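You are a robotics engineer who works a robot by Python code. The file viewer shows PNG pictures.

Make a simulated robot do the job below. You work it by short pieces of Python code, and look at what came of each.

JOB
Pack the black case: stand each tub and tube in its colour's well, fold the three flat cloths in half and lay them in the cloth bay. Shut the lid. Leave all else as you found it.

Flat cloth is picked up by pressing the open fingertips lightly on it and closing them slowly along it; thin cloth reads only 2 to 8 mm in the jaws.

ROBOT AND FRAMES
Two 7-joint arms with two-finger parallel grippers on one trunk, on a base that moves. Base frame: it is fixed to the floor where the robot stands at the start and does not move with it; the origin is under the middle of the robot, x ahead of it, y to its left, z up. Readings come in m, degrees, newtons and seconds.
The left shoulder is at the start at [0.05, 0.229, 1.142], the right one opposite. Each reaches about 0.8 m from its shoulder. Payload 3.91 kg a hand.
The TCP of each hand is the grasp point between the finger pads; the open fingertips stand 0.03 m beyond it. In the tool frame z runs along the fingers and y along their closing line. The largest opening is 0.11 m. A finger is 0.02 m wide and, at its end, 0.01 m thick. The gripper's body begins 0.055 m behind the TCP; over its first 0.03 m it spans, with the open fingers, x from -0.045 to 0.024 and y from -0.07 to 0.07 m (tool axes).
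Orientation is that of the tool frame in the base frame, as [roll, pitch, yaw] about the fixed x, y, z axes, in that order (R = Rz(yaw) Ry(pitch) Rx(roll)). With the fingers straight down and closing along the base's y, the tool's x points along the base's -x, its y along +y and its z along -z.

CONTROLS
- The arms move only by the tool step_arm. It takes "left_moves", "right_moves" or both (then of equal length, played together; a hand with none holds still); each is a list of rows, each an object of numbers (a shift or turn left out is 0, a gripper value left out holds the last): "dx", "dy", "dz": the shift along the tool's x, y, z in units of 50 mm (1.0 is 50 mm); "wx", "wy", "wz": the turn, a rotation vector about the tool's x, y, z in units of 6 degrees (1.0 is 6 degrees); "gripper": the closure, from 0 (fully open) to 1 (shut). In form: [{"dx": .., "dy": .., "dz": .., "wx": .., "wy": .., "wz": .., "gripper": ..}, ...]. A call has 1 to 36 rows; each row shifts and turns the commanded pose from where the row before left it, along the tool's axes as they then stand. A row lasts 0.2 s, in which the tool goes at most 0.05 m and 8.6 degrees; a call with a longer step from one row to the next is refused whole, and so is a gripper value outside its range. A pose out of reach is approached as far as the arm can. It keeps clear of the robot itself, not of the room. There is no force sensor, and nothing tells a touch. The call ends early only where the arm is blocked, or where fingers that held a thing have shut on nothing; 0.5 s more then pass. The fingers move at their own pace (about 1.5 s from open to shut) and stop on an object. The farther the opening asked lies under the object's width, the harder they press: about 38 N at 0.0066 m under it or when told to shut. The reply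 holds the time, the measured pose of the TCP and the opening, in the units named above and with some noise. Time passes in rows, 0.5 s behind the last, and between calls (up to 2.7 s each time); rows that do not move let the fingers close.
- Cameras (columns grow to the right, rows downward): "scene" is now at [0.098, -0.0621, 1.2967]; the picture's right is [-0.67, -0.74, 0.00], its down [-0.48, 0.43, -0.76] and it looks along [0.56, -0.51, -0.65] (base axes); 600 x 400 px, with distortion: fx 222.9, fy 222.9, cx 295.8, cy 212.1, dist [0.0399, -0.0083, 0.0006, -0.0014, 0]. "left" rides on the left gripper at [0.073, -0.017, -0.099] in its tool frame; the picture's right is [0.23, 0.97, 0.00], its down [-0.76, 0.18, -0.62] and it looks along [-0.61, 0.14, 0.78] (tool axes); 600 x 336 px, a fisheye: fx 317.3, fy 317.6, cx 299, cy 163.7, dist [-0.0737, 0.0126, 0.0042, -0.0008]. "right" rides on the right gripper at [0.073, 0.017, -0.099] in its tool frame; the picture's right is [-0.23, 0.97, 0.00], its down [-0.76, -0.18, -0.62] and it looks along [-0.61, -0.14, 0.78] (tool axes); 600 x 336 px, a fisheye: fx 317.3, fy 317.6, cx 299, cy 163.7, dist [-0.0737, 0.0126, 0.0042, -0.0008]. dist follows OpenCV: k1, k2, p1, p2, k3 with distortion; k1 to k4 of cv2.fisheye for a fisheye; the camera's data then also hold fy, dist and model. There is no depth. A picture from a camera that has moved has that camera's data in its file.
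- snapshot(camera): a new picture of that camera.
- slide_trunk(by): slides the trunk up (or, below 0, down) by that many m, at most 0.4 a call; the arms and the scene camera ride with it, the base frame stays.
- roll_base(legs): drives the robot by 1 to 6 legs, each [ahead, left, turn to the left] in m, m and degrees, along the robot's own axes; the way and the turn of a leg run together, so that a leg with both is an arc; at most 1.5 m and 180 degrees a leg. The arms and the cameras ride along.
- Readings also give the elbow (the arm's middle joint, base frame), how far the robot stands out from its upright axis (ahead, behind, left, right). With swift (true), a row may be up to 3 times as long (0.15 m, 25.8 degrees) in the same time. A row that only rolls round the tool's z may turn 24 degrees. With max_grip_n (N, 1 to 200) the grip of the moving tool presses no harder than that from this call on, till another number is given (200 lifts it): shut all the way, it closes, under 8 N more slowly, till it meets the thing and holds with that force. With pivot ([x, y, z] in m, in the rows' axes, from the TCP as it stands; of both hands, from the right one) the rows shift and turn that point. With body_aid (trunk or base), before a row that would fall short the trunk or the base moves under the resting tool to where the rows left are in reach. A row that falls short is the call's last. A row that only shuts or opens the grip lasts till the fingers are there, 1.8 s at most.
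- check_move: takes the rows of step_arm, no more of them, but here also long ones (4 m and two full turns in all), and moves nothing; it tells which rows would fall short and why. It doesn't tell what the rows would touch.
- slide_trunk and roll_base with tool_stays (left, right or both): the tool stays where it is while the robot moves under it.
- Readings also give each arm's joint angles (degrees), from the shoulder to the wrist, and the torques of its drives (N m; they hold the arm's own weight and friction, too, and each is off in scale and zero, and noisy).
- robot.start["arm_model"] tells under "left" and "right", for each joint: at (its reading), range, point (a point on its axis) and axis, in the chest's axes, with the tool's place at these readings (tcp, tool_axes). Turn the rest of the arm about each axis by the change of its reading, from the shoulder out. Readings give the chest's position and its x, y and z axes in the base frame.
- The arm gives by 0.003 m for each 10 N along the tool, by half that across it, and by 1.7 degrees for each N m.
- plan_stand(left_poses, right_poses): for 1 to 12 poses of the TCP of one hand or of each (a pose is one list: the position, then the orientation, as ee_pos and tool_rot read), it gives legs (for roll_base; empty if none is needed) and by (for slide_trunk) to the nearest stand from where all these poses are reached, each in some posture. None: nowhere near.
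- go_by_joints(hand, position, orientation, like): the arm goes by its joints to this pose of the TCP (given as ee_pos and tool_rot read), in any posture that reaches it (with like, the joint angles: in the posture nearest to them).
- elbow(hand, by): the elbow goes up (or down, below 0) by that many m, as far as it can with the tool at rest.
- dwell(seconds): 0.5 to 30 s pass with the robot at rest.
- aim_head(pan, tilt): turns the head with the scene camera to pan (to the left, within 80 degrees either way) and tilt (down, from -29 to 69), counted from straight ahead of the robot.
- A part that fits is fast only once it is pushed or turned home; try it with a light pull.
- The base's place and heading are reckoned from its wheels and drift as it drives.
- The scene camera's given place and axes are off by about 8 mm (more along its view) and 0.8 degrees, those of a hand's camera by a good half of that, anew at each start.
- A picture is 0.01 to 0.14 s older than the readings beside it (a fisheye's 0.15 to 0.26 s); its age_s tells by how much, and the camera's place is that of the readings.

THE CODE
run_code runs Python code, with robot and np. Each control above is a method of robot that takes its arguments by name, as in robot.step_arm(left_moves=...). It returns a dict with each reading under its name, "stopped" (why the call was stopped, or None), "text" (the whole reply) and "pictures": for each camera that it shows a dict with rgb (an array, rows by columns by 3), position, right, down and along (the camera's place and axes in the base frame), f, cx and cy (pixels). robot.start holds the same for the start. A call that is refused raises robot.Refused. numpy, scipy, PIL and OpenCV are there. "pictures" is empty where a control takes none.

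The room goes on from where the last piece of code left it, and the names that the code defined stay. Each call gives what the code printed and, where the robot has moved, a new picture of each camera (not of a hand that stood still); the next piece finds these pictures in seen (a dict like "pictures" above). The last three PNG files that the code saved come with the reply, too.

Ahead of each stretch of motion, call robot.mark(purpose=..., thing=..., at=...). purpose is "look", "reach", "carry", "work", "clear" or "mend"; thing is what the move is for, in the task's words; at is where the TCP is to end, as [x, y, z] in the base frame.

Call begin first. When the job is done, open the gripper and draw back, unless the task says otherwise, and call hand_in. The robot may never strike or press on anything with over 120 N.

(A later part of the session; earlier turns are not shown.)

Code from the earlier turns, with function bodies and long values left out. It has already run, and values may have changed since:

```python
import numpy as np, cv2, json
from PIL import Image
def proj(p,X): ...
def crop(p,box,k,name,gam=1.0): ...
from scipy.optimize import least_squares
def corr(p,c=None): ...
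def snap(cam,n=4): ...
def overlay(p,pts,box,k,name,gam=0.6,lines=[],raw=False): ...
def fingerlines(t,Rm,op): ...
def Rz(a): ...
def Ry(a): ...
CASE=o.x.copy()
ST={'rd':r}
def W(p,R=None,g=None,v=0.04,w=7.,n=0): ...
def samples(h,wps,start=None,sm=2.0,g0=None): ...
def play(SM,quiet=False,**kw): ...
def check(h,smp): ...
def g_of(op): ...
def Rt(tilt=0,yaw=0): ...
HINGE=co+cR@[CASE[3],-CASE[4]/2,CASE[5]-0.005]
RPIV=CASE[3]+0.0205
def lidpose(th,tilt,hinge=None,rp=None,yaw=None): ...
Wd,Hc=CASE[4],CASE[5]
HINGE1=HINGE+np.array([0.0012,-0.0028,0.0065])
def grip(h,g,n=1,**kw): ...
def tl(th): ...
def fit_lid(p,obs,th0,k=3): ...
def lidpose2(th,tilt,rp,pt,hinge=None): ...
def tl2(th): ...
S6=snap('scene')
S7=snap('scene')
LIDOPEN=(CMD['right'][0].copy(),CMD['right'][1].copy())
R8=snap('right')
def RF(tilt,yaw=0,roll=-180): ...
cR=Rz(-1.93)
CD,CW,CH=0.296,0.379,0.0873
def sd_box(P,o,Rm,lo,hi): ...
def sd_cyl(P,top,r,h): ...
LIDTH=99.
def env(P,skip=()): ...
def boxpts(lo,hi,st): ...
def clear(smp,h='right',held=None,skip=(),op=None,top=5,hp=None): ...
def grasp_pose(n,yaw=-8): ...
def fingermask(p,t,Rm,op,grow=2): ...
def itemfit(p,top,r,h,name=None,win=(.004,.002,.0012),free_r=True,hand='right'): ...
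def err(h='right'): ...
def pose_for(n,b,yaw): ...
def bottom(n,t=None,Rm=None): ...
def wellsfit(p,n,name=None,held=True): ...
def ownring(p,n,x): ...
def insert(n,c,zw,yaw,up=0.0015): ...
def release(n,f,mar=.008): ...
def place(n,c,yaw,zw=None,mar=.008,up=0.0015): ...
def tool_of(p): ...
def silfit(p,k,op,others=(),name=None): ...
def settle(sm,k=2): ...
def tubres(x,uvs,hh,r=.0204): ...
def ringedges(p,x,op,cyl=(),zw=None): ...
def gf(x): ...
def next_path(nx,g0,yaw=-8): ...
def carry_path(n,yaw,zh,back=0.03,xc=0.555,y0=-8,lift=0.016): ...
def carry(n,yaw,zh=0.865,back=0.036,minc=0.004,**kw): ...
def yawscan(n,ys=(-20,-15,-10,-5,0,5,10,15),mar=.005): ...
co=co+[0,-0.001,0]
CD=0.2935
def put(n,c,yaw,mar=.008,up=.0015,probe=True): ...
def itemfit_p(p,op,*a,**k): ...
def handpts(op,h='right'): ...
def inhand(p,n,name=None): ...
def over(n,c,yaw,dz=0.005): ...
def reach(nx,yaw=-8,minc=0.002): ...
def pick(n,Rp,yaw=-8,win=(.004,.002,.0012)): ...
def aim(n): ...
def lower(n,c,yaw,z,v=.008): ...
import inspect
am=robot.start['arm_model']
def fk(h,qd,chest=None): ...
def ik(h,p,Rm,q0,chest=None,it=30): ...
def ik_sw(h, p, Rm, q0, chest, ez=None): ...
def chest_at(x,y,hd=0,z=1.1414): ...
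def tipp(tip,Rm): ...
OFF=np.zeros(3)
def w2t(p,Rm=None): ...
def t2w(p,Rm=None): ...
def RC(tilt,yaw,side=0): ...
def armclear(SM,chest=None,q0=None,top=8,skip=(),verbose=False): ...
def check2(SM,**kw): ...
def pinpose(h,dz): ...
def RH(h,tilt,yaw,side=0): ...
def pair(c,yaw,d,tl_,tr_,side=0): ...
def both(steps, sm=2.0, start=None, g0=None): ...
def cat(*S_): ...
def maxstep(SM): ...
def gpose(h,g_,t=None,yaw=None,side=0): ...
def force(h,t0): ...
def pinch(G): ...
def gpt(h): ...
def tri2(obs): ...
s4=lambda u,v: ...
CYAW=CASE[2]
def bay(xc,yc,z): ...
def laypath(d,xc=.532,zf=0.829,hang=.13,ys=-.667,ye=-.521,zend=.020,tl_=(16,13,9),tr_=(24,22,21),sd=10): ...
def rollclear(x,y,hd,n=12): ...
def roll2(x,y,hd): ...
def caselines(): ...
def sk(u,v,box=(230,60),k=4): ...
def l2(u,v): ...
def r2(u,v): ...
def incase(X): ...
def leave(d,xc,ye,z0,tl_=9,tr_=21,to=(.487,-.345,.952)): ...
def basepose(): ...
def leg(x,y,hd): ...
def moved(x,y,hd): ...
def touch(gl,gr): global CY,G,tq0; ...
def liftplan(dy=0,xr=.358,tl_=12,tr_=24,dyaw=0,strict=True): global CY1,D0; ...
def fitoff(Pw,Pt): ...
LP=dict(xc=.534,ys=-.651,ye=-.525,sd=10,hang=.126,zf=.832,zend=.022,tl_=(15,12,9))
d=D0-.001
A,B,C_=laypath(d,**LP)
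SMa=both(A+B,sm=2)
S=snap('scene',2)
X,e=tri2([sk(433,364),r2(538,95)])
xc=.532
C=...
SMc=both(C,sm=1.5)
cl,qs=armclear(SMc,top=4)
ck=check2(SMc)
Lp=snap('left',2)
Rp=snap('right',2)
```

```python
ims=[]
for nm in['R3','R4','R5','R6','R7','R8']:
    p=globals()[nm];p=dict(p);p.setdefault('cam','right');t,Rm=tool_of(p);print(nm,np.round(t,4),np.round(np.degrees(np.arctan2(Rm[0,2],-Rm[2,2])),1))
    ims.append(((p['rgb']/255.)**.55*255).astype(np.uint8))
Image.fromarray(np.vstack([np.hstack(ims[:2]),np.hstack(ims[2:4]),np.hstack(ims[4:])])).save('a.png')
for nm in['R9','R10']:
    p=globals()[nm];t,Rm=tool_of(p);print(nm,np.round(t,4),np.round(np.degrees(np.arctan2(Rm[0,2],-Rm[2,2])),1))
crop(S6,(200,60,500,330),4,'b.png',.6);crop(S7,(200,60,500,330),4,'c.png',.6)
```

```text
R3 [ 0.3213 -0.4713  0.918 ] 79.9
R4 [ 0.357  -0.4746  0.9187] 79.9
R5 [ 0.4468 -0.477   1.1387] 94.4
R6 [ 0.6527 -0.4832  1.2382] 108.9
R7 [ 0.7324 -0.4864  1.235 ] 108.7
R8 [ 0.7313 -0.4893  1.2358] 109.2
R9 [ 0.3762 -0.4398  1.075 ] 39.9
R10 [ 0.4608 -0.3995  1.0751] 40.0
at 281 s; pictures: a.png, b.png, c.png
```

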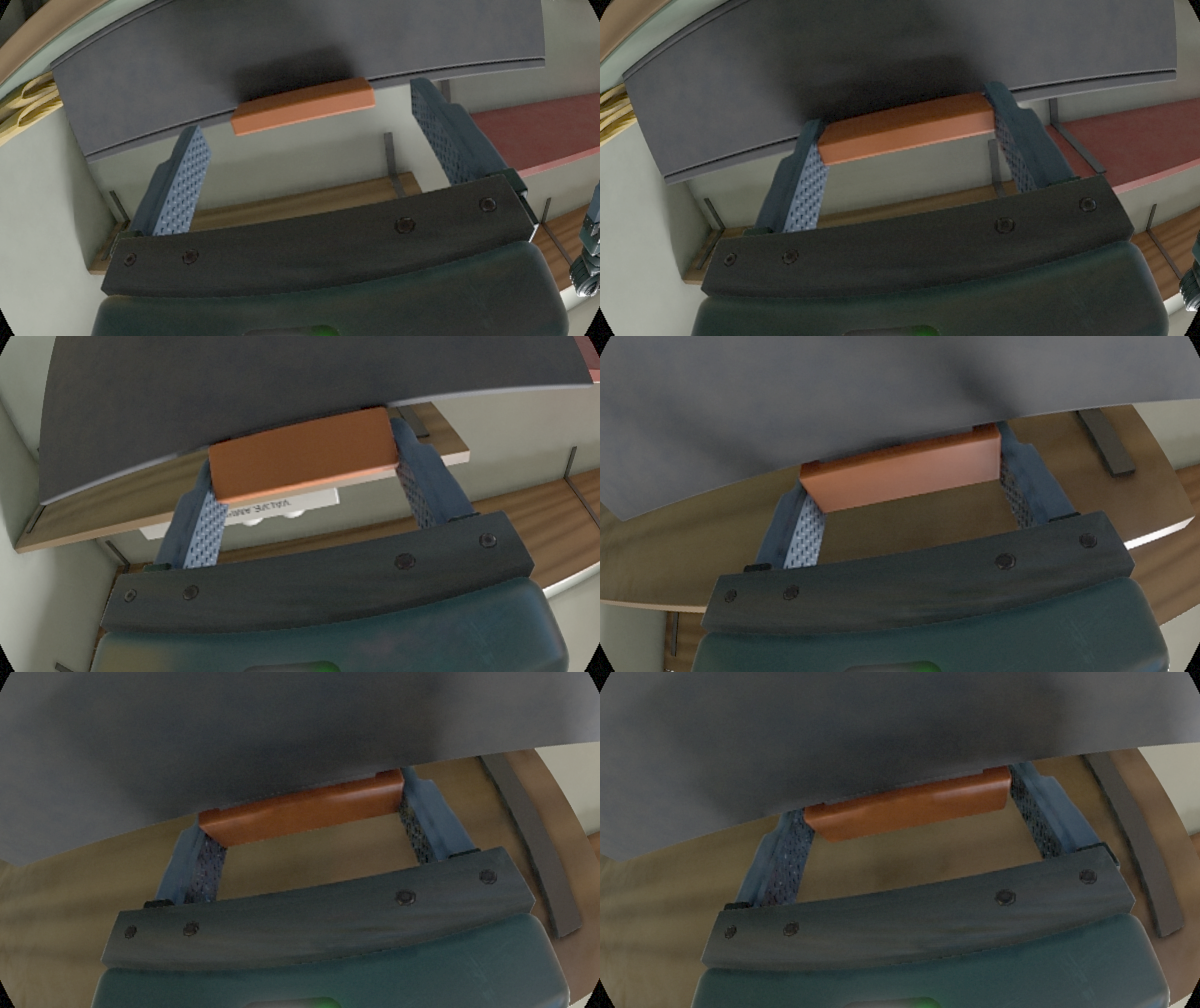

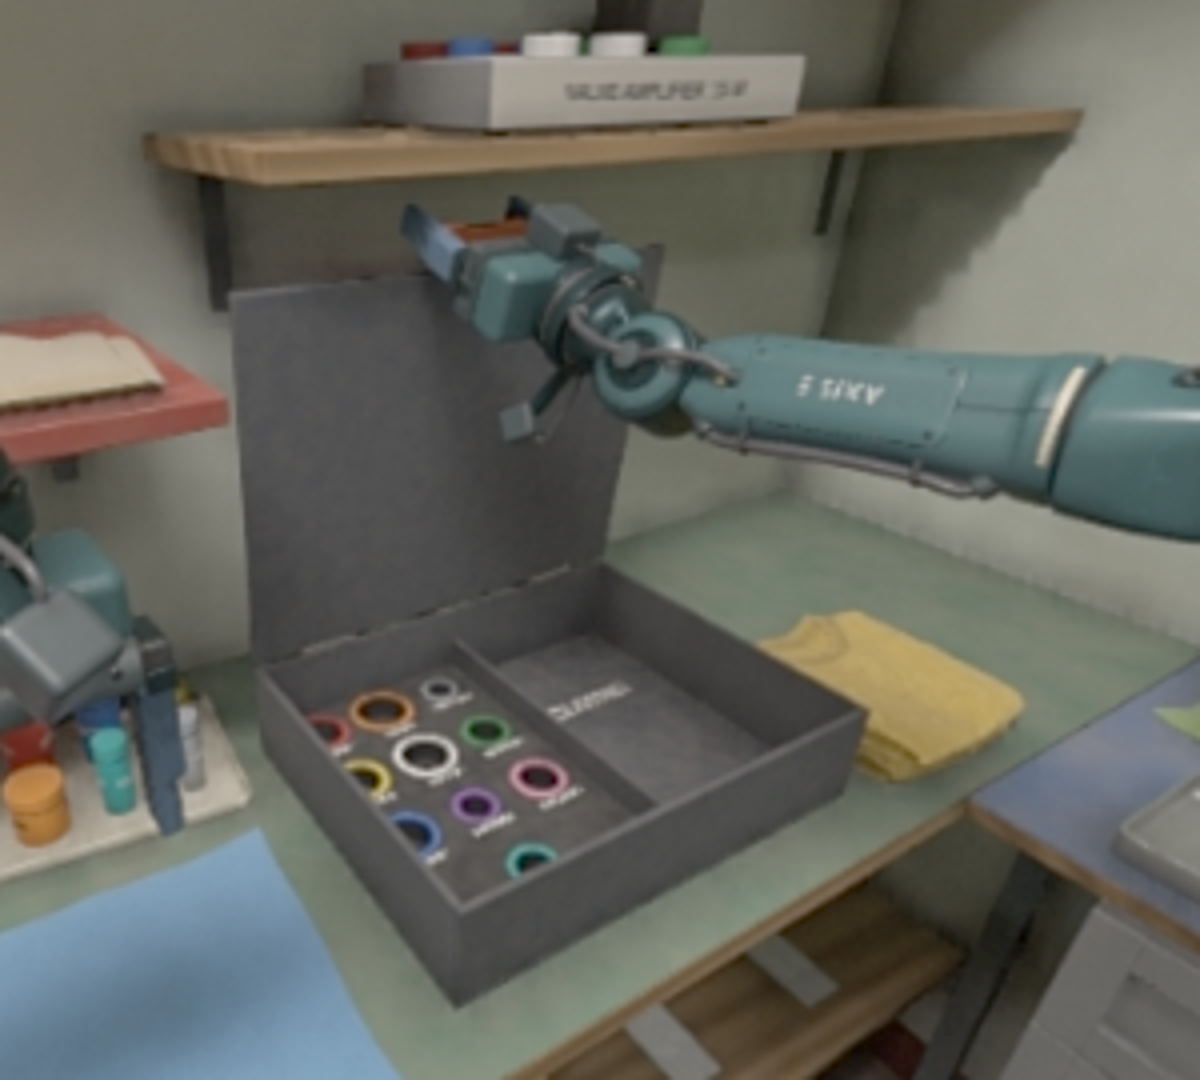

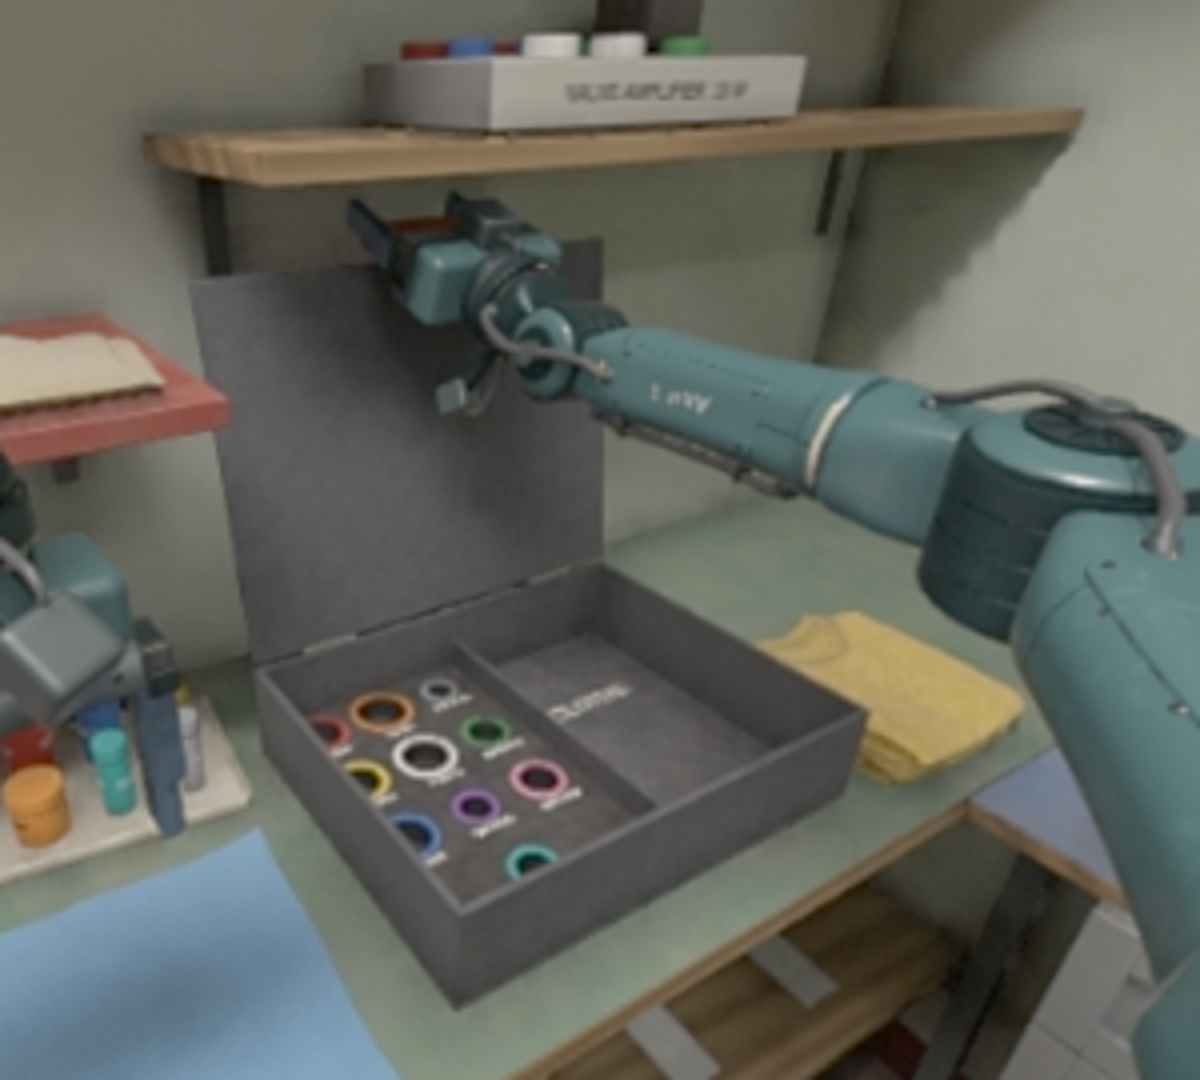

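```python
def lidarc(th,t0=80):
    tilt=np.interp(th,[0,44,85],[t0,94.6+(t0-80)*.45,109]);rp=np.interp(th,[0,44,85],[.317,.3225,.327])
    pt=[np.interp(th,[0,44,85],[0,.002,-.0005]),0,np.interp(th,[0,44,85],[.02,.0125,.0086])]
    return lidpose2(th,tilt,rp,pt)
for bx,by,bh,t0 in[(0,0,0,80),(0,-.1,-4,80),(0,-.15,-4,75),(-.02,-.2,-4,70),(-.03,-.3,-4,65),(-.04,-.40,-4,60),(0.02,-.1,-4,70)]:
    ch=chest_at(bx,by,bh,1.138);qd,e,P=ik_sw('right',*lidarc(98,t0),[90,40,-89,70,60,-30,60],ch);print((bx,by,bh,t0),'open',np.round(qd),round(e,4),np.round(P[3],2))
    rg=np.array(am['right']['range']);mm=np.full(7,999.)
    for th in np.arange(98,-1,-3.5):
        qd,e,P=ik('right',*lidarc(th,t0),qd,ch);mm=np.minimum(mm,np.minimum(qd-rg[:,0],rg[:,1]-qd))
    print('    shut',np.round(qd),round(e,4),'elbow',np.round(P[3],2),'wrist',np.round(P[5],2),'margins',np.round(mm))
```

```text
(0, 0, 0, 80) open [ 94.  53. -89.  54.  98.  15.  -9.] 0.0 [ 0.25 -0.46  1.15]
    shut [ 121.  135. -141.  123.  134.    3.  -77.] 0.0 elbow [-0.12 -0.46  1.02] wrist [ 0.17 -0.47  0.95] margins [49. 12.  6. 14.  0. 96. 95.]
(0, -0.1, -4, 80) open [ 93.  43. -89.  64. -41. -23. 128.] 0.0 [ 0.26 -0.55  1.15]
    shut [  90.   97. -140.  135.  -55.  -50.  124.] 0.0 elbow [-0.01 -0.64  1.12] wrist [ 0.17 -0.47  0.95] margins [ 66.  41.   7.   0. 109.  65.  44.]
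(0, -0.15, -4, 75) open [ 93.  40. -89.  68. -32. -29. 118.] 0.0 [ 0.27 -0.58  1.15]
    shut [  76.   88. -126.  142.  -41.  -60.  113.] 0.0 elbow [ 0.04 -0.69  1.12] wrist [ 0.17 -0.47  0.97] margins [ 69.  51.  21.   0. 123.  55.  54.]
(-0.02, -0.2, -4, 70) open [ 93.  32. -89.  63. -30. -32. 115.] 0.0 [ 0.27 -0.6   1.15]
    shut [  74.   75. -117.  144.  -25.  -70.  105.] 0.0 elbow [ 0.09 -0.73  1.1 ] wrist [ 0.18 -0.47  0.99] margins [ 70.  55.  30.   0. 134.  45.  57.]
(-0.03, -0.3, -4, 65) open [ 93.  20. -89.  59. -25. -40. 109.] 0.0 [ 0.29 -0.64  1.16]
    shut [  72.   48. -110.  142.   -8.  -92.  102.] 0.0 elbow [ 0.2  -0.76  1.06] wrist [ 0.19 -0.47  1.  ] margins [ 73.  43.  37.   0. 139.  19.  63.]
(-0.04, -0.4, -4, 60) open [ 93.   4. -89.  46. -23. -42. 107.] 0.0 [ 0.3  -0.65  1.16]
    shut [  70.   25. -100.  132.    5. -104.  100.] 0.0 elbow [ 0.25 -0.77  1.03] wrist [ 0.19 -0.47  1.02] margins [ 76.  27.  47.   7. 141.   5.  65.]
(0.02, -0.1, -4, 70) open [ 93.  48. -89.  71. -36. -25. 123.] 0.0 [ 0.26 -0.56  1.15]
    shut [ 100.  109. -141.  141.  -31.  -36.   99.] 0.0 elbow [-0.05 -0.62  1.11] wrist [ 0.18 -0.47  0.99] margins [ 64.  33.   6.   0. 128.  75.  49.]
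at 281 s; pictures: none, as the robot has not moved
```

```python
def T_of(bw):  # world poses as seen from a stand bw, mapped onto the present stand (told frame)
    b=basepose();Rr=Rz(b[2]-bw[2]);return lambda p,Rm:(np.array([b[0],b[1],0])+Rr@(np.array(p)-[bw[0],bw[1],0]),Rr@Rm)
def outplan(h_lid,pl,Rl,pr,Rr_,n2=8):
    S1=both([(pair(bay(xc,-.524,.870),CYAW,d,9,21,2),1.5),(pair(bay(xc-.003,-.522,.925),CYAW,d,9,21,0),3),(pair(bay(xc-.012,-.522,.965),CYAW,.19,11,22,0),2)],sm=1,g0=g_of(.022))
    return S1
def jsim(h,smp,ch=None,q0=None):
    qd=np.array(ST['rd'][h+'_joint angles']) if q0 is None else q0;rg=np.array(am[h]['range']);mm=np.full(7,999.);em=0;Q=[]
    for p,Rm,g in smp:
        qd,e,P=ik(h,p,Rm,qd,ch);mm=np.minimum(mm,np.minimum(qd-rg[:,0],rg[:,1]-qd));em=max(em,e);Q.append(qd)
    return np.round(Q),np.round(mm),round(em,4),np.round(P[3],2)
S1=outplan(*[None]*5)
for bw,t0 in[((-.02,-.41,-4),55),((-.03,-.43,-4),55),((0,-.41,-4),45),((-.03,-.41,-12),60),((-.03,-.41,-20),70),((-.04,-.41,-30),75)]:
    T=T_of(bw);po,Ro=lidarc(98,t0);pre=T(po-.075*Ro[:,2],Ro)
    sl=samples('left',[W(*pre)],start=S1['left'][-1][:2]);arc=[(*T(*lidarc(th,t0)),0.2) for th in np.arange(98,-1,-7)]
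    sr=samples('right',[W([.50,-.80,1.02],Rt(20,-10)@Rz(-180))],start=S1['right'][-1][:2])
    SM={'left':S1['left'][-1:]+sl[1::2]+arc,'right':S1['right'][-1:]+sr[3::4]}
    Q,mm,em,el=jsim('left',S1['left']+sl+arc);print(bw,t0,'open',Q[-15],'shut',Q[-1],'marg',mm,em);print('   ',check2(SM)[:260])
```

```text
(-0.02, -0.41, -4) 55 open [ 110.  -14. -138.   40. -164.   51.  -54.] shut [ 112.  -12. -124.  119. -129.   87.  -36.] marg [35.  9.  9. 21.  0. 22. 92.] 0.0002
    every row is in reach
(-0.03, -0.43, -4) 55 open [ 111.  -13. -142.   40. -163.   49.  -51.] shut [ 116.  -11. -127.  122. -130.   83.  -34.] marg [32. 10.  5. 19.  0. 26. 92.] 0.0002
    every row is in reach
(0, -0.41, -4) 45 open [ 114.  -12. -138.   50. -163.   56.  -52.] shut [ 114.   -9. -119.  120. -120.   81.  -41.] marg [33. 11.  9. 20.  1. 25. 92.] 0.0002
    every row is in reach
(-0.03, -0.41, -12) 60 open [ 115.   -3. -142.   53. -164.   57.  -51.] shut [ 111.   -8. -128.  123. -131.   95.  -29.] marg [33. 15.  5. 17.  0. 15. 92.] 0.0002
    every row is in reach
(-0.03, -0.41, -20) 70 open [ 121.    7. -147.   67. -164.   64.  -48.] shut [ 106.   -8. -134.  126. -133.  109.  -19.] marg [31. 15.  0. 12.  0.  2. 92.] 0.0002
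    every row is in reach
(-0.04, -0.41, -30) 75 open [ 126.   22. -147.   78. -164.   69.  -50.] shut [ 107.   -8. -143.  130. -127.  113.   -6.] marg [30. 15.  0.  6.  0.  0. 92.] 0.0193
    left hand would fall short: row 9, 10, 11, 12 (row 9: joint 3, 5 at its end (1 is at the shoulder); short by 0.017 m and 3.0 degrees; another posture of the arm reaches the last pose; with body_aid the robot looks for a place from which the rows are in reach)
at 281 s; pictures: scene
```

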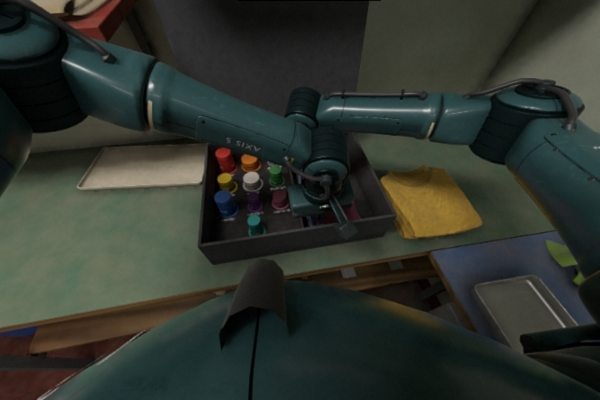

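```python
S1=both([(pair(bay(xc,-.524,.870),CYAW,d,9,21,2),1.5)],sm=0.01,g0=g_of(.022))
P1=pair(bay(xc,-.524,.870),CYAW,d,9,21,2);P2=pair(bay(xc-.003,-.522,.928),CYAW,d,9,21,0)
def WW(p,Rm,**k): return W(*w2t(p,Rm),**k)
gw=g_of(.10)
wl=[W(*P1['left'],n=1.5),W(*P2['left'],n=3),WW([.425,-.505,.985],Rt(15,CYAW),n=2),WW([.435,-.47,1.02],Rt(28,CYAW),n=3,g=gw)]
wr=[W(*P1['right'],n=1.5),W(*P2['right'],n=3),WW([.60,-.56,.985],RF(20,-3),n=2),WW([.56,-.70,1.0],RF(18,-6),n=4,g=0),WW([.48,-.80,1.0],RF(16,-10),n=4)]
SMo={'left':samples('left',wl,g0=g_of(.022)),'right':samples('right',wr,g0=g_of(.022))}
cl,qs=armclear(SMo,top=8,verbose=True);print(cl,check2(SMo),maxstep(SMo))
```

```text
0 left [ 101.   -3. -113.   97.  -91.   64.  -77.] [ 0.437 -0.223  1.19 ]
0 right [  81.   24.  -92.   89.   61.  -77. -114.] [ 0.403 -0.754  1.09 ]
4 left [ 107.   -3. -108.   97.  -85.   71.  -80.] [ 0.43  -0.22   1.221]
4 right [  85.   26.  -88.   92.   66.  -81. -115.] [ 0.401 -0.764  1.114]
8 left [ 118.    1. -105.  109.  -87.   74.  -71.] [ 0.41  -0.199  1.278]
8 right [  90.   40.  -84.  101.   74.  -86. -120.] [ 0.364 -0.827  1.138]
12 left [ 123.    4. -106.  116.  -92.   75.  -67.] [ 0.398 -0.183  1.301]
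12 right [  90.   62.  -82.  109.   79.  -86. -130.] [ 0.276 -0.904  1.14 ]
16 left [ 123.    4. -106.  116.  -92.   75.  -67.] [ 0.398 -0.183  1.301]
16 right [  89.   78.  -81.  115.   83.  -86. -137.] [ 0.196 -0.936  1.14 ]
[('divider', (0.0095, 'l shank', 0)), ('foam', (0.019, 'l tip', 0)), ('wall F', (0.0194, 'l body', 0)), ('lid', (0.0219, 'r camera', 0)), ('bench', (0.0225, 'r tip', 0)), ('arms', (0.023, 'wrist/forearm', 1)), ('green', (0.0273, 'r body', 0)), ('grey', (0.0425, 'r body', 0))] every row is in reach {'left': (np.float64(0.0196), np.float64(4.13)), 'right': (np.float64(0.0355), np.float64(1.09))}
at 281 s; pictures: scene
```

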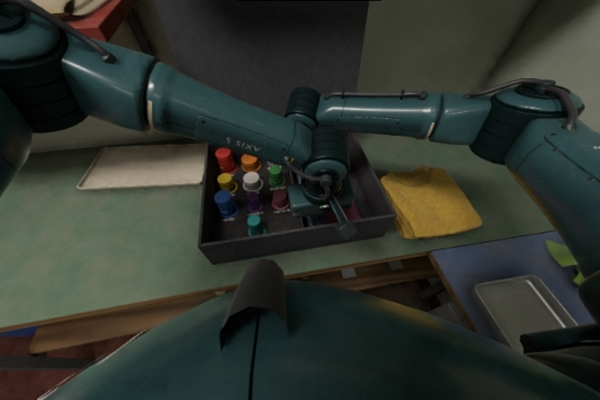

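```python
wr=[W(*P1['right'],n=1.5),W(*P2['right'],n=3),WW([.60,-.56,.985],RF(20,-3),n=2),WW([.57,-.70,1.0],RF(18,-5),n=4,g=0),WW([.52,-.79,1.0],RF(16,-6),n=3)]
SMo={'left':samples('left',wl,g0=g_of(.022)),'right':samples('right',wr,g0=g_of(.022))}
cl,qs=armclear(SMo,top=4);ck=check2(SMo);print(cl,ck);assert ck.startswith('every') and cl[0][1][0]>.005
robot.mark(purpose="clear",thing="the pink cloth",at=SMo['right'][-1][0].tolist())
grip(['left','right'],g_of(.022),quiet=True);print(ST['rd']['left_opening'],ST['rd']['right_opening'])
play(SMo)
Lp=snap('left',3);Rp=snap('right',3);S=snap('scene',4)
overlay(S,[],(180,100,420,290),5,'a.png',.55,[]);overlay(Rp,[],(0,0,600,336),2,'b.png',.5,[]);overlay(Lp,[],(0,0,600,336),2,'c.png',.55,[])
```

```text
[('divider', (0.0095, 'l shank', 0)), ('foam', (0.019, 'l tip', 0)), ('wall F', (0.0194, 'l body', 0)), ('lid', (0.0219, 'r camera', 0))] every row is in reach
0.0221 0.0221
left [ 0.4409 -0.4548  1.0201] [180.0, 28.3, -179.4] op 0.0997 q [122.6, 4.3, -105.7, 116.2, -92.6, 75.3, -66.4] elb [0.3981, -0.182, 1.302] | err mm [0.5 1.6 0.1] 0.3
right [ 0.5399 -0.7709  1.0004] [-180.0, -15.9, -3.1] op 0.1095 q [88.9, 70.2, -80.5, 107.3, 82.3, -85.7, -141.7] elb [0.2338, -0.924, 1.14] | err mm [0.6 1.4 0.4] 0.4
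t 284.9 chest [0.0766, -0.4049, 1.1391] stopped None
at 285 s; pictures: scene, right, left, a.png, b.png, c.png
```

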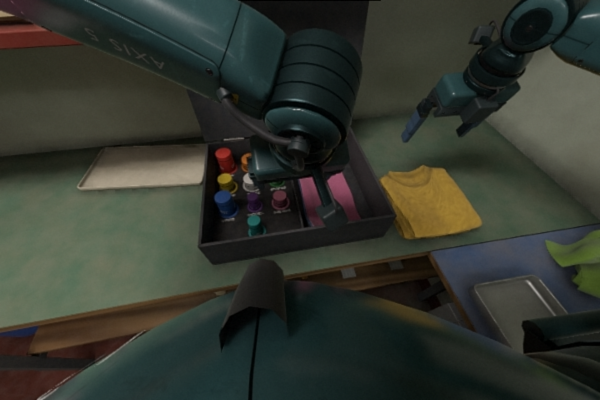

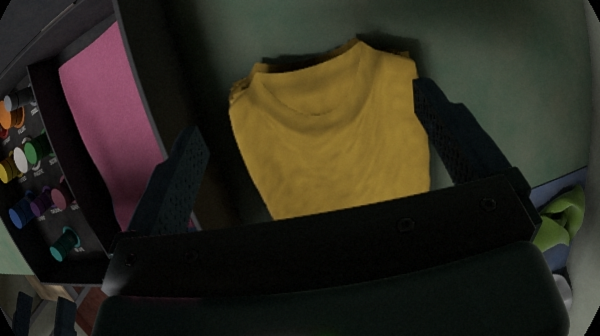

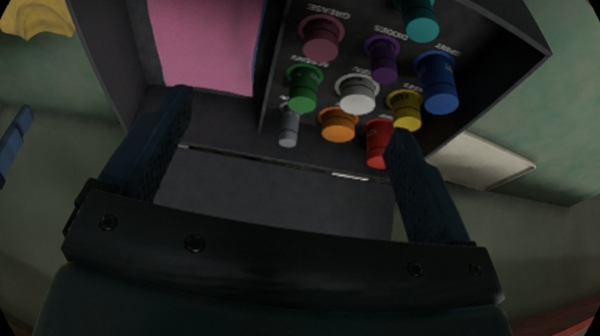

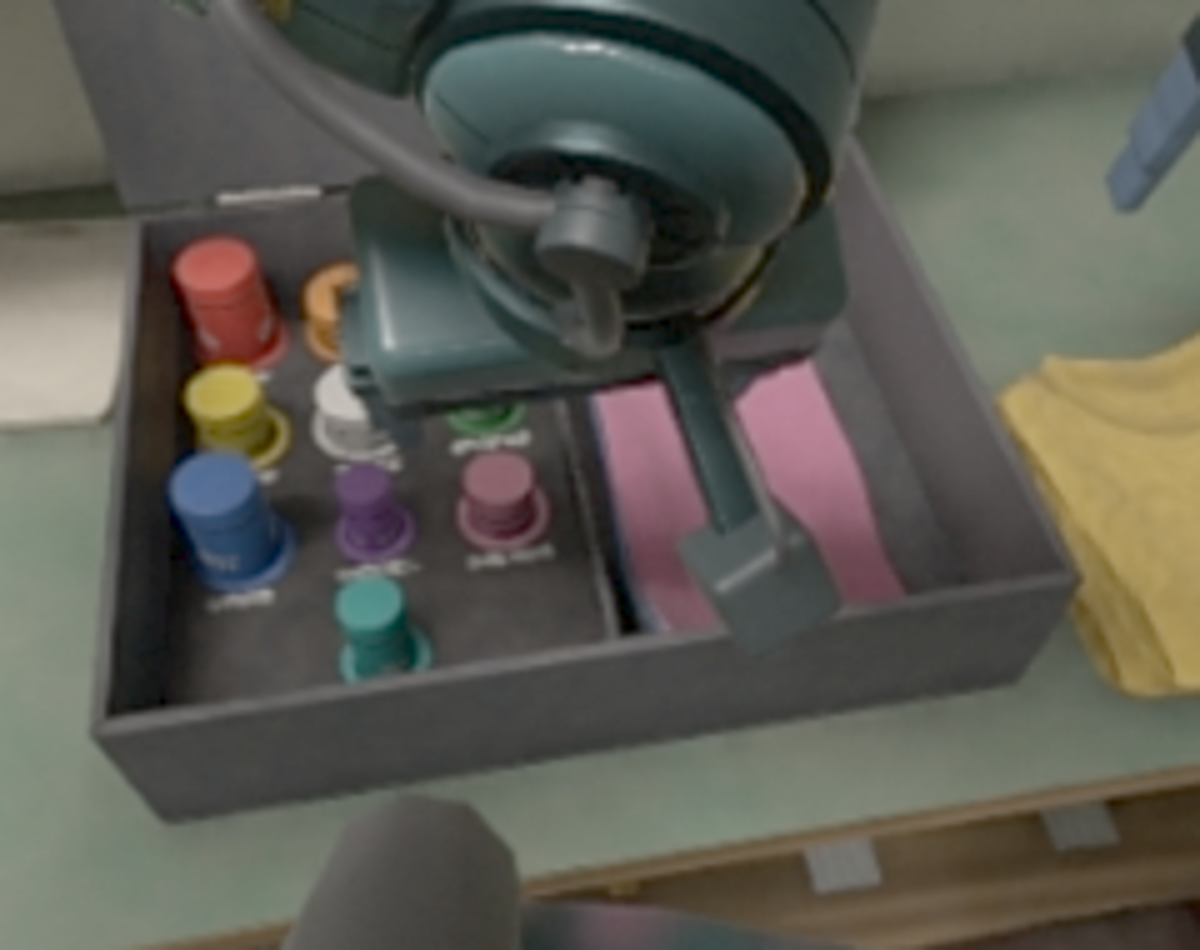

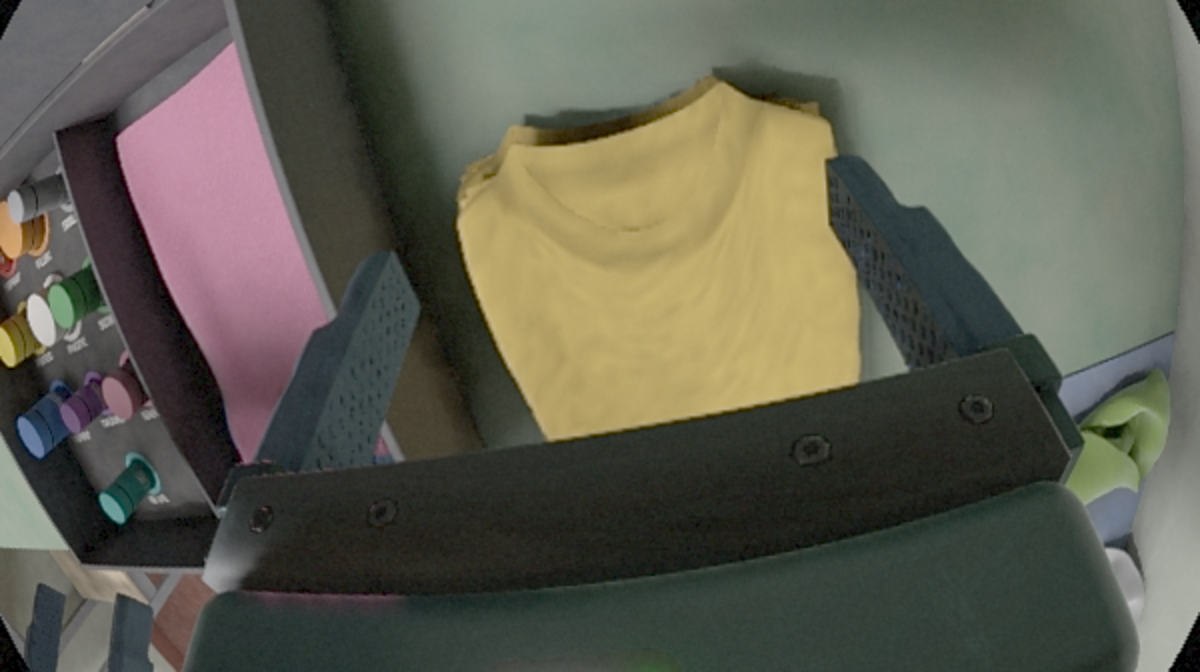

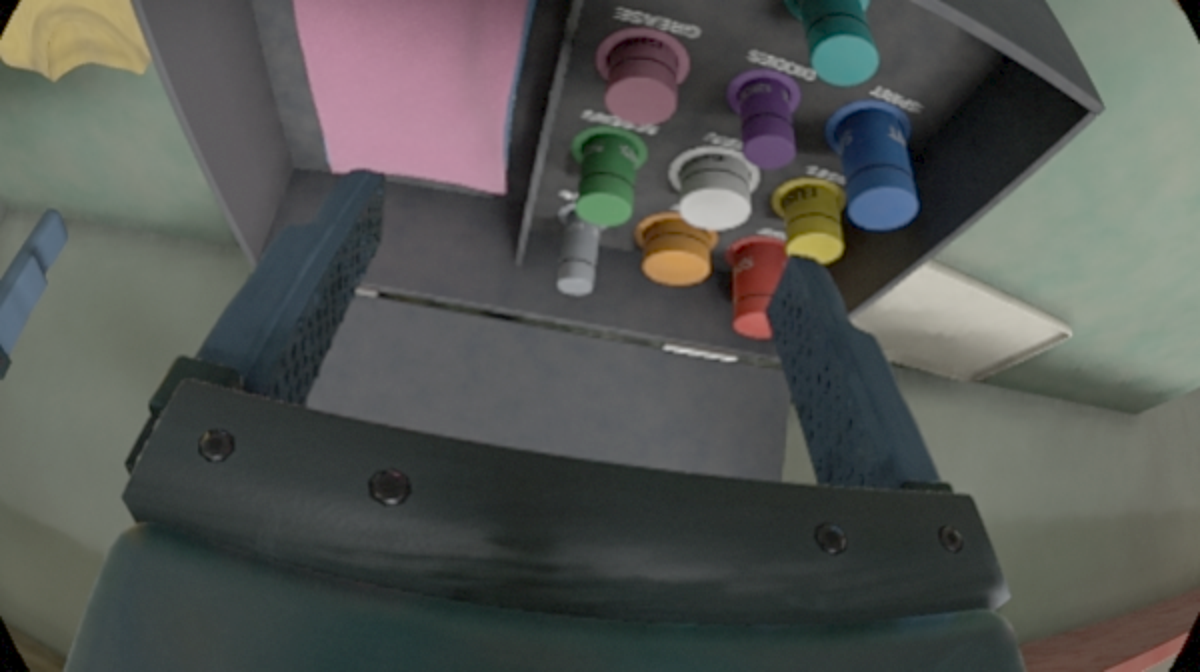

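```python
T0=52
bw=t2w([*basepose()[:2],0]);hw=basepose()[2]-OFF[2];print(bw,hw)
tw=w2t([-.015,-.408,0]);tg=(tw[0],tw[1],basepose()[2])
st,ch=moved(*tg)
po,Ro=lidarc(98,T0);pre=w2t(po-.06*Ro[:,2],Ro)
mid=w2t([.50,-.478,1.135],Rt(80,CYAW))
sl=samples('left',[W(*mid,w=7.5),W(*w2t(po-.10*Ro[:,2],Ro),w=7.5),W(*pre,v=.025)],start=st['left'][0][:2])
arc=[(*w2t(*lidarc(th,T0)),g_of(.08)) for th in np.arange(98,-1,-3.5)]
Q,mm,em,el=jsim('left',sl+arc,ch);print(len(sl),mm,em,el);print(Q[::4])
print(armclear({'left':sl,'right':st['right']},chest=ch,top=5)[0])
print(armclear({'left':arc,'right':st['right']},chest=ch,top=5,skip=('lid',),q0={'left':Q[len(sl)-1],'right':np.array(ST['rd']['right_joint angles'])})[0])
b=basepose();back=lambda s:(s[0]+[b[0]-tg[0],b[1]-tg[1],0],s[1],s[2])
print(check2({'left':[back(s) for s in sl[1::2]+arc[::2]],'right':[back(st['right'][0])]}))
print(rollclear(*tg))
```

```text
[ 0.0738 -0.4027  0.    ] -4.264183898203559
15 [ 33.   9.   7.  21.   1.  24. 106.] 0.0001 [ 0.32 -0.28  1.25]
[[ 123.    4. -106.  116.  -93.   76.  -66.]
 [ 130.    2. -113.  114. -114.   78.  -60.]
 [ 131.   -2. -126.  104. -140.   80.  -53.]
 [ 121.   -9. -138.   73. -162.   72.  -48.]
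 [ 116.  -12. -139.   52. -162.   58.  -52.]
 [ 127.   -7. -135.   79. -157.   71.  -51.]
 [ 135.   -4. -128.   98. -147.   78.  -53.]
 [ 137.   -3. -122.  110. -137.   85.  -51.]
 [ 135.   -5. -117.  118. -129.   89.  -47.]
 [ 129.   -8. -116.  122. -124.   91.  -42.]
 [ 121.  -11. -119.  122. -124.   89.  -38.]]
[('lid', (0.0278, 'l tip', 14)), ('wood shelf', (0.0299, 'l motor', 14)), ('wall R', (0.0886, 'r tip', 14)), ('wall F', (0.0903, 'l tip', 0)), ('teal', (0.1217, 'l tip', 0))]
[('wood shelf', (0.0047, 'l motor', 2)), ('wall F', (0.0078, 'l tip', 28)), ('divider', (0.0432, 'l tip', 28)), ('foam', (0.0529, 'l tip', 28)), ('teal', (0.0573, 'l tip', 28))]
every row is in reach
[('wall F', (0.078, 'l tip', 0.45)), ('wall R', (0.0841, 'r tip', 0.0)), ('teal', (0.092, 'l tip', 0.0)), ('wood shelf', (0.1137, 'r wrist', 0.0))]
at 285 s; pictures: scene
```

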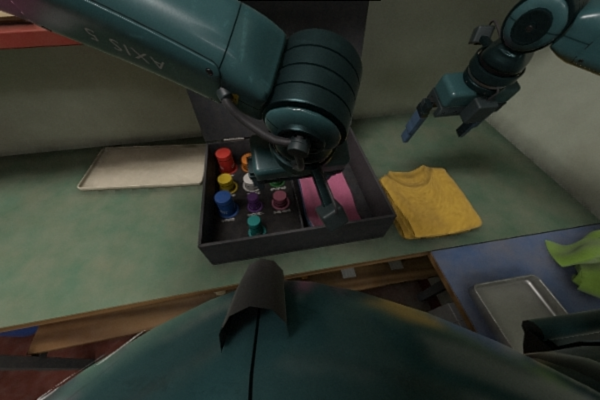

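```python
robot.mark(purpose="reach",thing="the lid's tab",at=w2t(po).tolist())
rd=roll2(*tg);print(basepose())
pre=w2t(po-.055*Ro[:,2]-[0,0,.003],Ro)
sl=samples('left',[W(*mid,w=7.5),W(*w2t(po-.10*Ro[:,2]-[0,0,.003],Ro),w=7.5),W(*pre,v=.025)])
cl,qs=armclear({'left':sl},top=4);ck=check('left',sl);print(cl,ck,maxstep({'left':sl}));assert ck.startswith('every') and cl[0][1][0]>.015
play({'left':settle(sl,2)})
Lp=snap('left',6);S=snap('scene',4)
t,Rm=tool_of(Lp)
overlay(Lp,[],(120,0,480,240),4,'a.png',.55,fingerlines(t,Rm,ST['rd']['left_opening']))
p8=dict(R8);p8['cam']='right';t8,Rm8=tool_of(p8);overlay(p8,[],(120,0,480,240),4,'b.png',.55,fingerlines(t8,Rm8,.0995))
overlay(S,[],(180,60,420,290),4,'c.png',.55,caselines())
```

```text
[-0.0882, -0.0119, 0.0]
took 3.0 base [0.052, -0.4057, -1.4] stopped stopped in leg 1: the robot was blocked (the scanner: something stands in the base's way); the commanded pose is now the measured one [0.54, 0.3, 0.3, 0.58]
left [ 0.4153 -0.4567  1.0202] [180.0, 28.3, -179.4] op 0.0997 q [122.6, 4.3, -105.7, 116.3, -92.5, 75.4, -66.3] elb [0.372, -0.1839, 1.302] | err mm [0.5 1.6 0.1] 0.3
right [ 0.5142 -0.7721  1.    ] [179.9, -15.9, -3.1] op 0.1095 q [88.8, 70.1, -80.5, 107.4, 82.2, -85.7, -141.6] elb [0.21, -0.9261, 1.14] | err mm [0.6 1.4 0.4] 0.4
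t 287.9 chest [0.051, -0.4072, 1.1389] stopped stopped in leg 1: the robot was blocked (the scanner: something stands in the base's way); the commanded pose is now the measured one
[ 0.051  -0.4072 -1.7076]
[('lid', (0.0229, 'l tip', 14)), ('wood shelf', (0.0296, 'l motor', 14)), ('wall R', (0.0828, 'r tip', 14)), ('wall F', (0.0843, 'l tip', 0))] every row is in reach {'left': (np.float64(0.038), np.float64(7.3))}
left [ 0.6839 -0.4618  1.2168] [-0.1, 70.5, 0.7] op 0.0997 q [127.5, -10.6, -138.6, 81.4, -158.0, 76.8, -45.1] elb [0.3553, -0.2571, 1.311] | err mm [-0.4  1.   2.2] 0.54
t 291.3 chest [0.051, -0.4072, 1.1389] stopped None
at 291 s; pictures: scene, right, left, a.png, b.png, c.png
```

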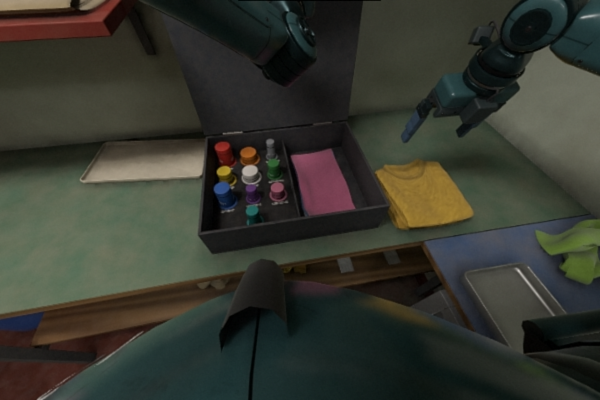

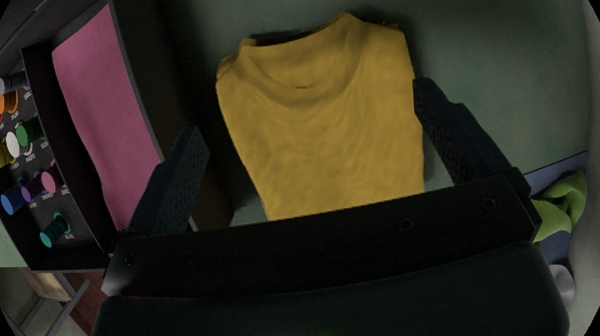

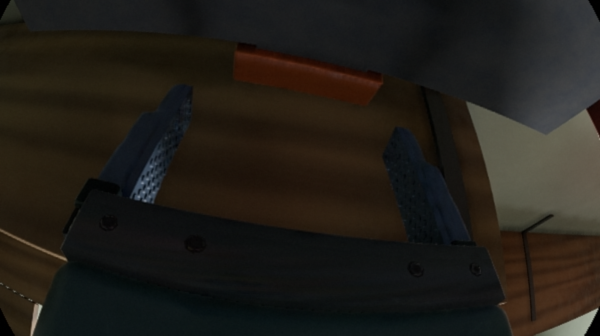

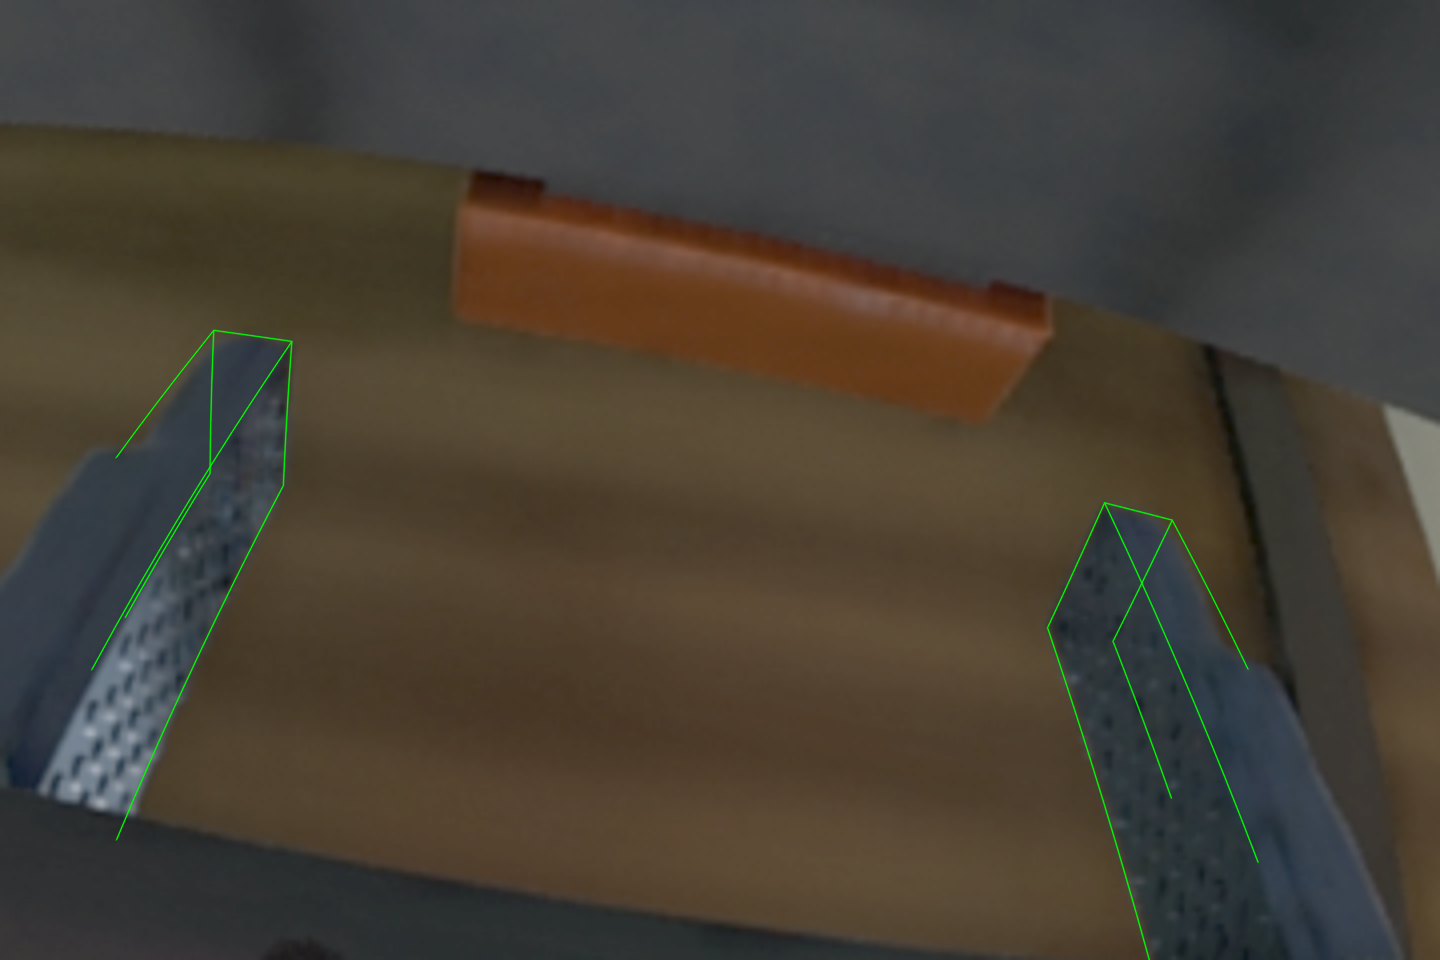

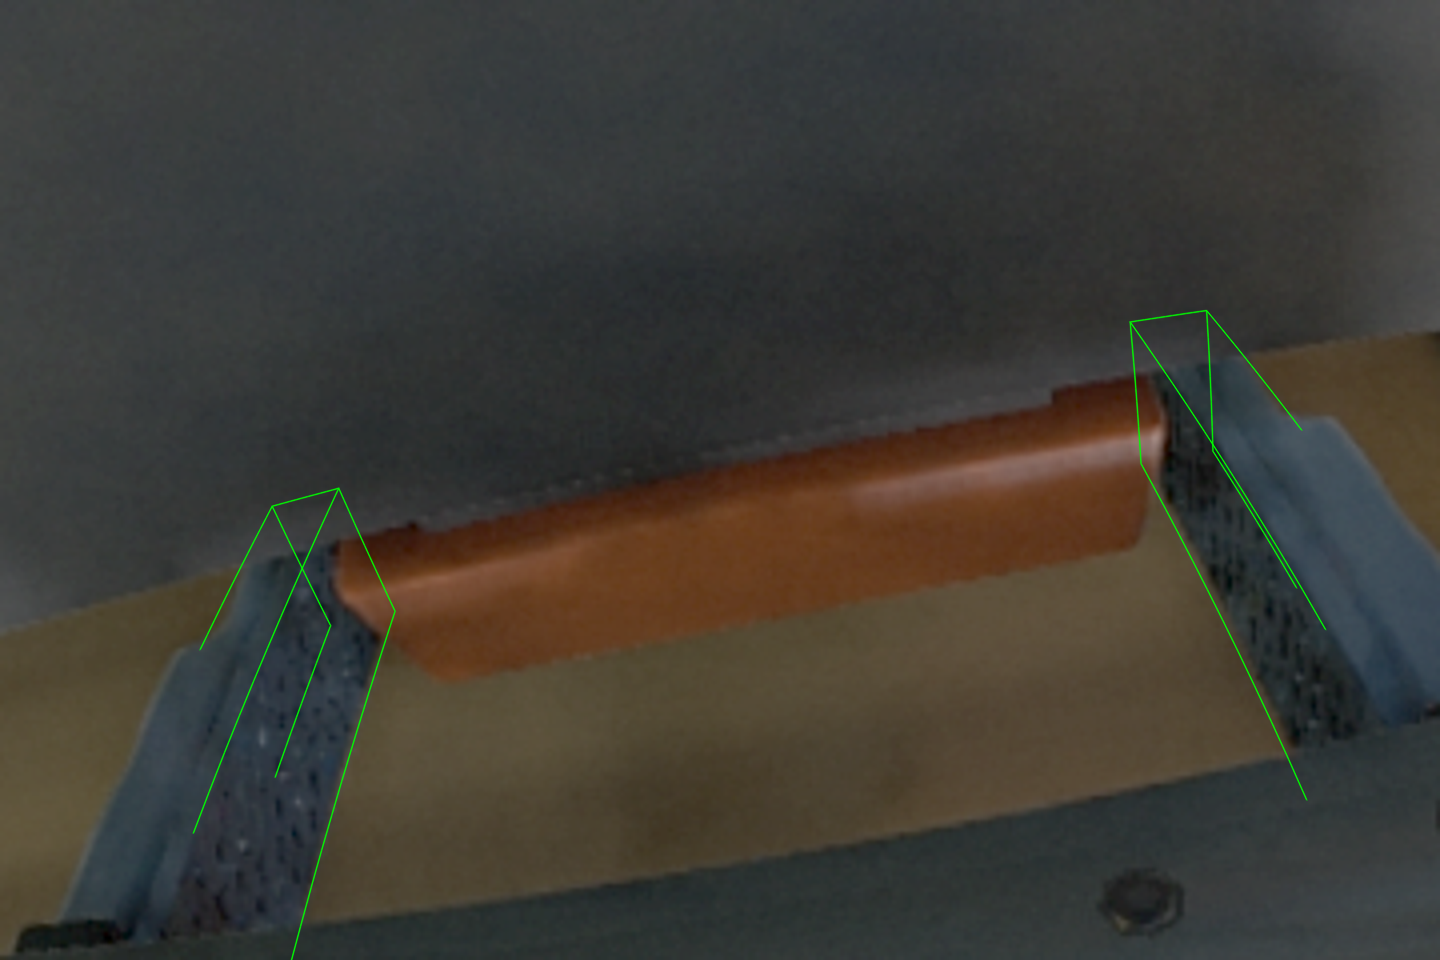

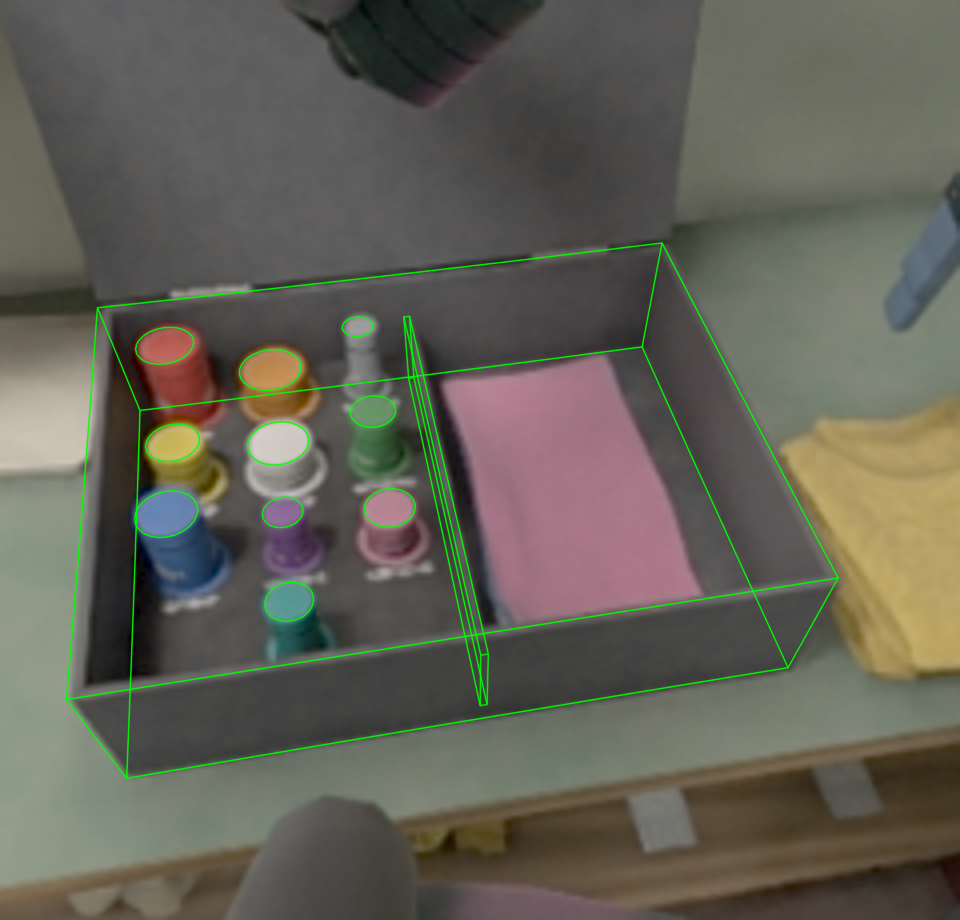

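```python
def tabfit(p,uvs,yaw,th=99,L=None,box=(120,0),k=4):
    pc=corr(p);t,Rm=tool_of(p)
    def f(x):
        Rl=Rz(yaw+x[5])@Ry(x[4]);l=x[3] if L is None else L
        X=x[:3]+np.array([(l,-.04,0),(l,.04,0),(0,.04,0),(0,-.04,0)])@Rl.T
        return np.r_[(proj(pc,X)-(np.array(box)+(np.array(uvs)+.5)/k-.5)).ravel()/.5,(x[4]-th)/1.5,x[5]/.7,(x[3]-.02)/.02]
    o=least_squares(f,np.r_[t+.03*Rm[:,2],.02,th,0]);x=o.x
    print('tip mid',np.round(x[:3],4),'in tool',np.round(Rm.T@(x[:3]-t),4),'L',round(x[3],4),'th',round(x[4],1),'dyaw',round(x[5],2),np.round(o.fun[:8]*.5,1));return x,Rm.T@(x[:3]-t)
x8,t8_=tabfit(p8,[(337,588),(1166,427),(1138,546),(442,686)],CYAW)
xL,tL_=tabfit(Lp,[(461,203),(1053,333),(984,424),(454,318)],CYAW+OFF[2])
print('R8 tip rel HINGE1',cR.T@(x8[:3]-HINGE1),'now tip in world',t2w(xL[:3]))
for t0 in(50,42,36,30,24):
    arc=[(*w2t(*lidarc(th,t0)),g_of(.08)) for th in np.arange(98,-1,-3.5)]
    Q,mm,em,el=jsim('left',arc);p,Rm,g=arc[-1];print(t0,mm,Q[-1],check('left',arc+[(p-.03*Rm[:,2],Rm,g)])[:200])
```

```text
tip mid [ 0.7357 -0.4865  1.2436] in tool [-0.0059  0.003   0.0066] L 0.0261 th 100.0 dyaw -0.1 [ 0.2  0.8 -0.4 -0.7  0.4  0.8 -0.1 -0.8]
tip mid [ 0.7479 -0.4567  1.2395] in tool [-0.0008  0.0046  0.0668] L 0.0252 th 99.8 dyaw 0.03 [-0.1  0.2 -0.2 -0.3  0.2  0.3  0.1 -0.1]
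R8 tip rel HINGE1 [0.0428 0.0026 0.3286] now tip in world [ 0.7423 -0.4838  1.2395]
50 [ 28.   3.   7.  17.   5.  19. 123.] [ 117.  -20. -119.  124. -118.   87.  -28.] left hand would fall short: row 21, 22, 23, 24, 25, 26, 27, 28, 29, 30 (row 21: the arm would meet the robot's body; short by 0.006 m and 1.0 degrees; the last pose is in reach with the trunk moved by
42 [ 27.   9.   7.  17.   5.  23. 122.] [ 118.  -14. -117.  123. -113.   80.  -35.] left hand would fall short: row 23, 24, 25, 26, 27, 30 (row 23: the arm would meet the robot's body; short by 0.012 m and 2.0 degrees; the last pose is in reach with the trunk moved by 0.05 m; with bo
36 [ 27.  11.   7.  18.   5.  26. 121.] [ 118.  -11. -115.  122. -109.   76.  -41.] every row is in reach
30 [ 27.  11.   7.  19.   5.  28. 120.] [ 117.   -7. -114.  121. -105.   72.  -47.] every row is in reach
24 [ 26.  11.   7.  21.   5.  30. 118.] [ 116.   -4. -113.  119.  -99.   69.  -54.] every row is in reach
at 291 s; pictures: scene
```

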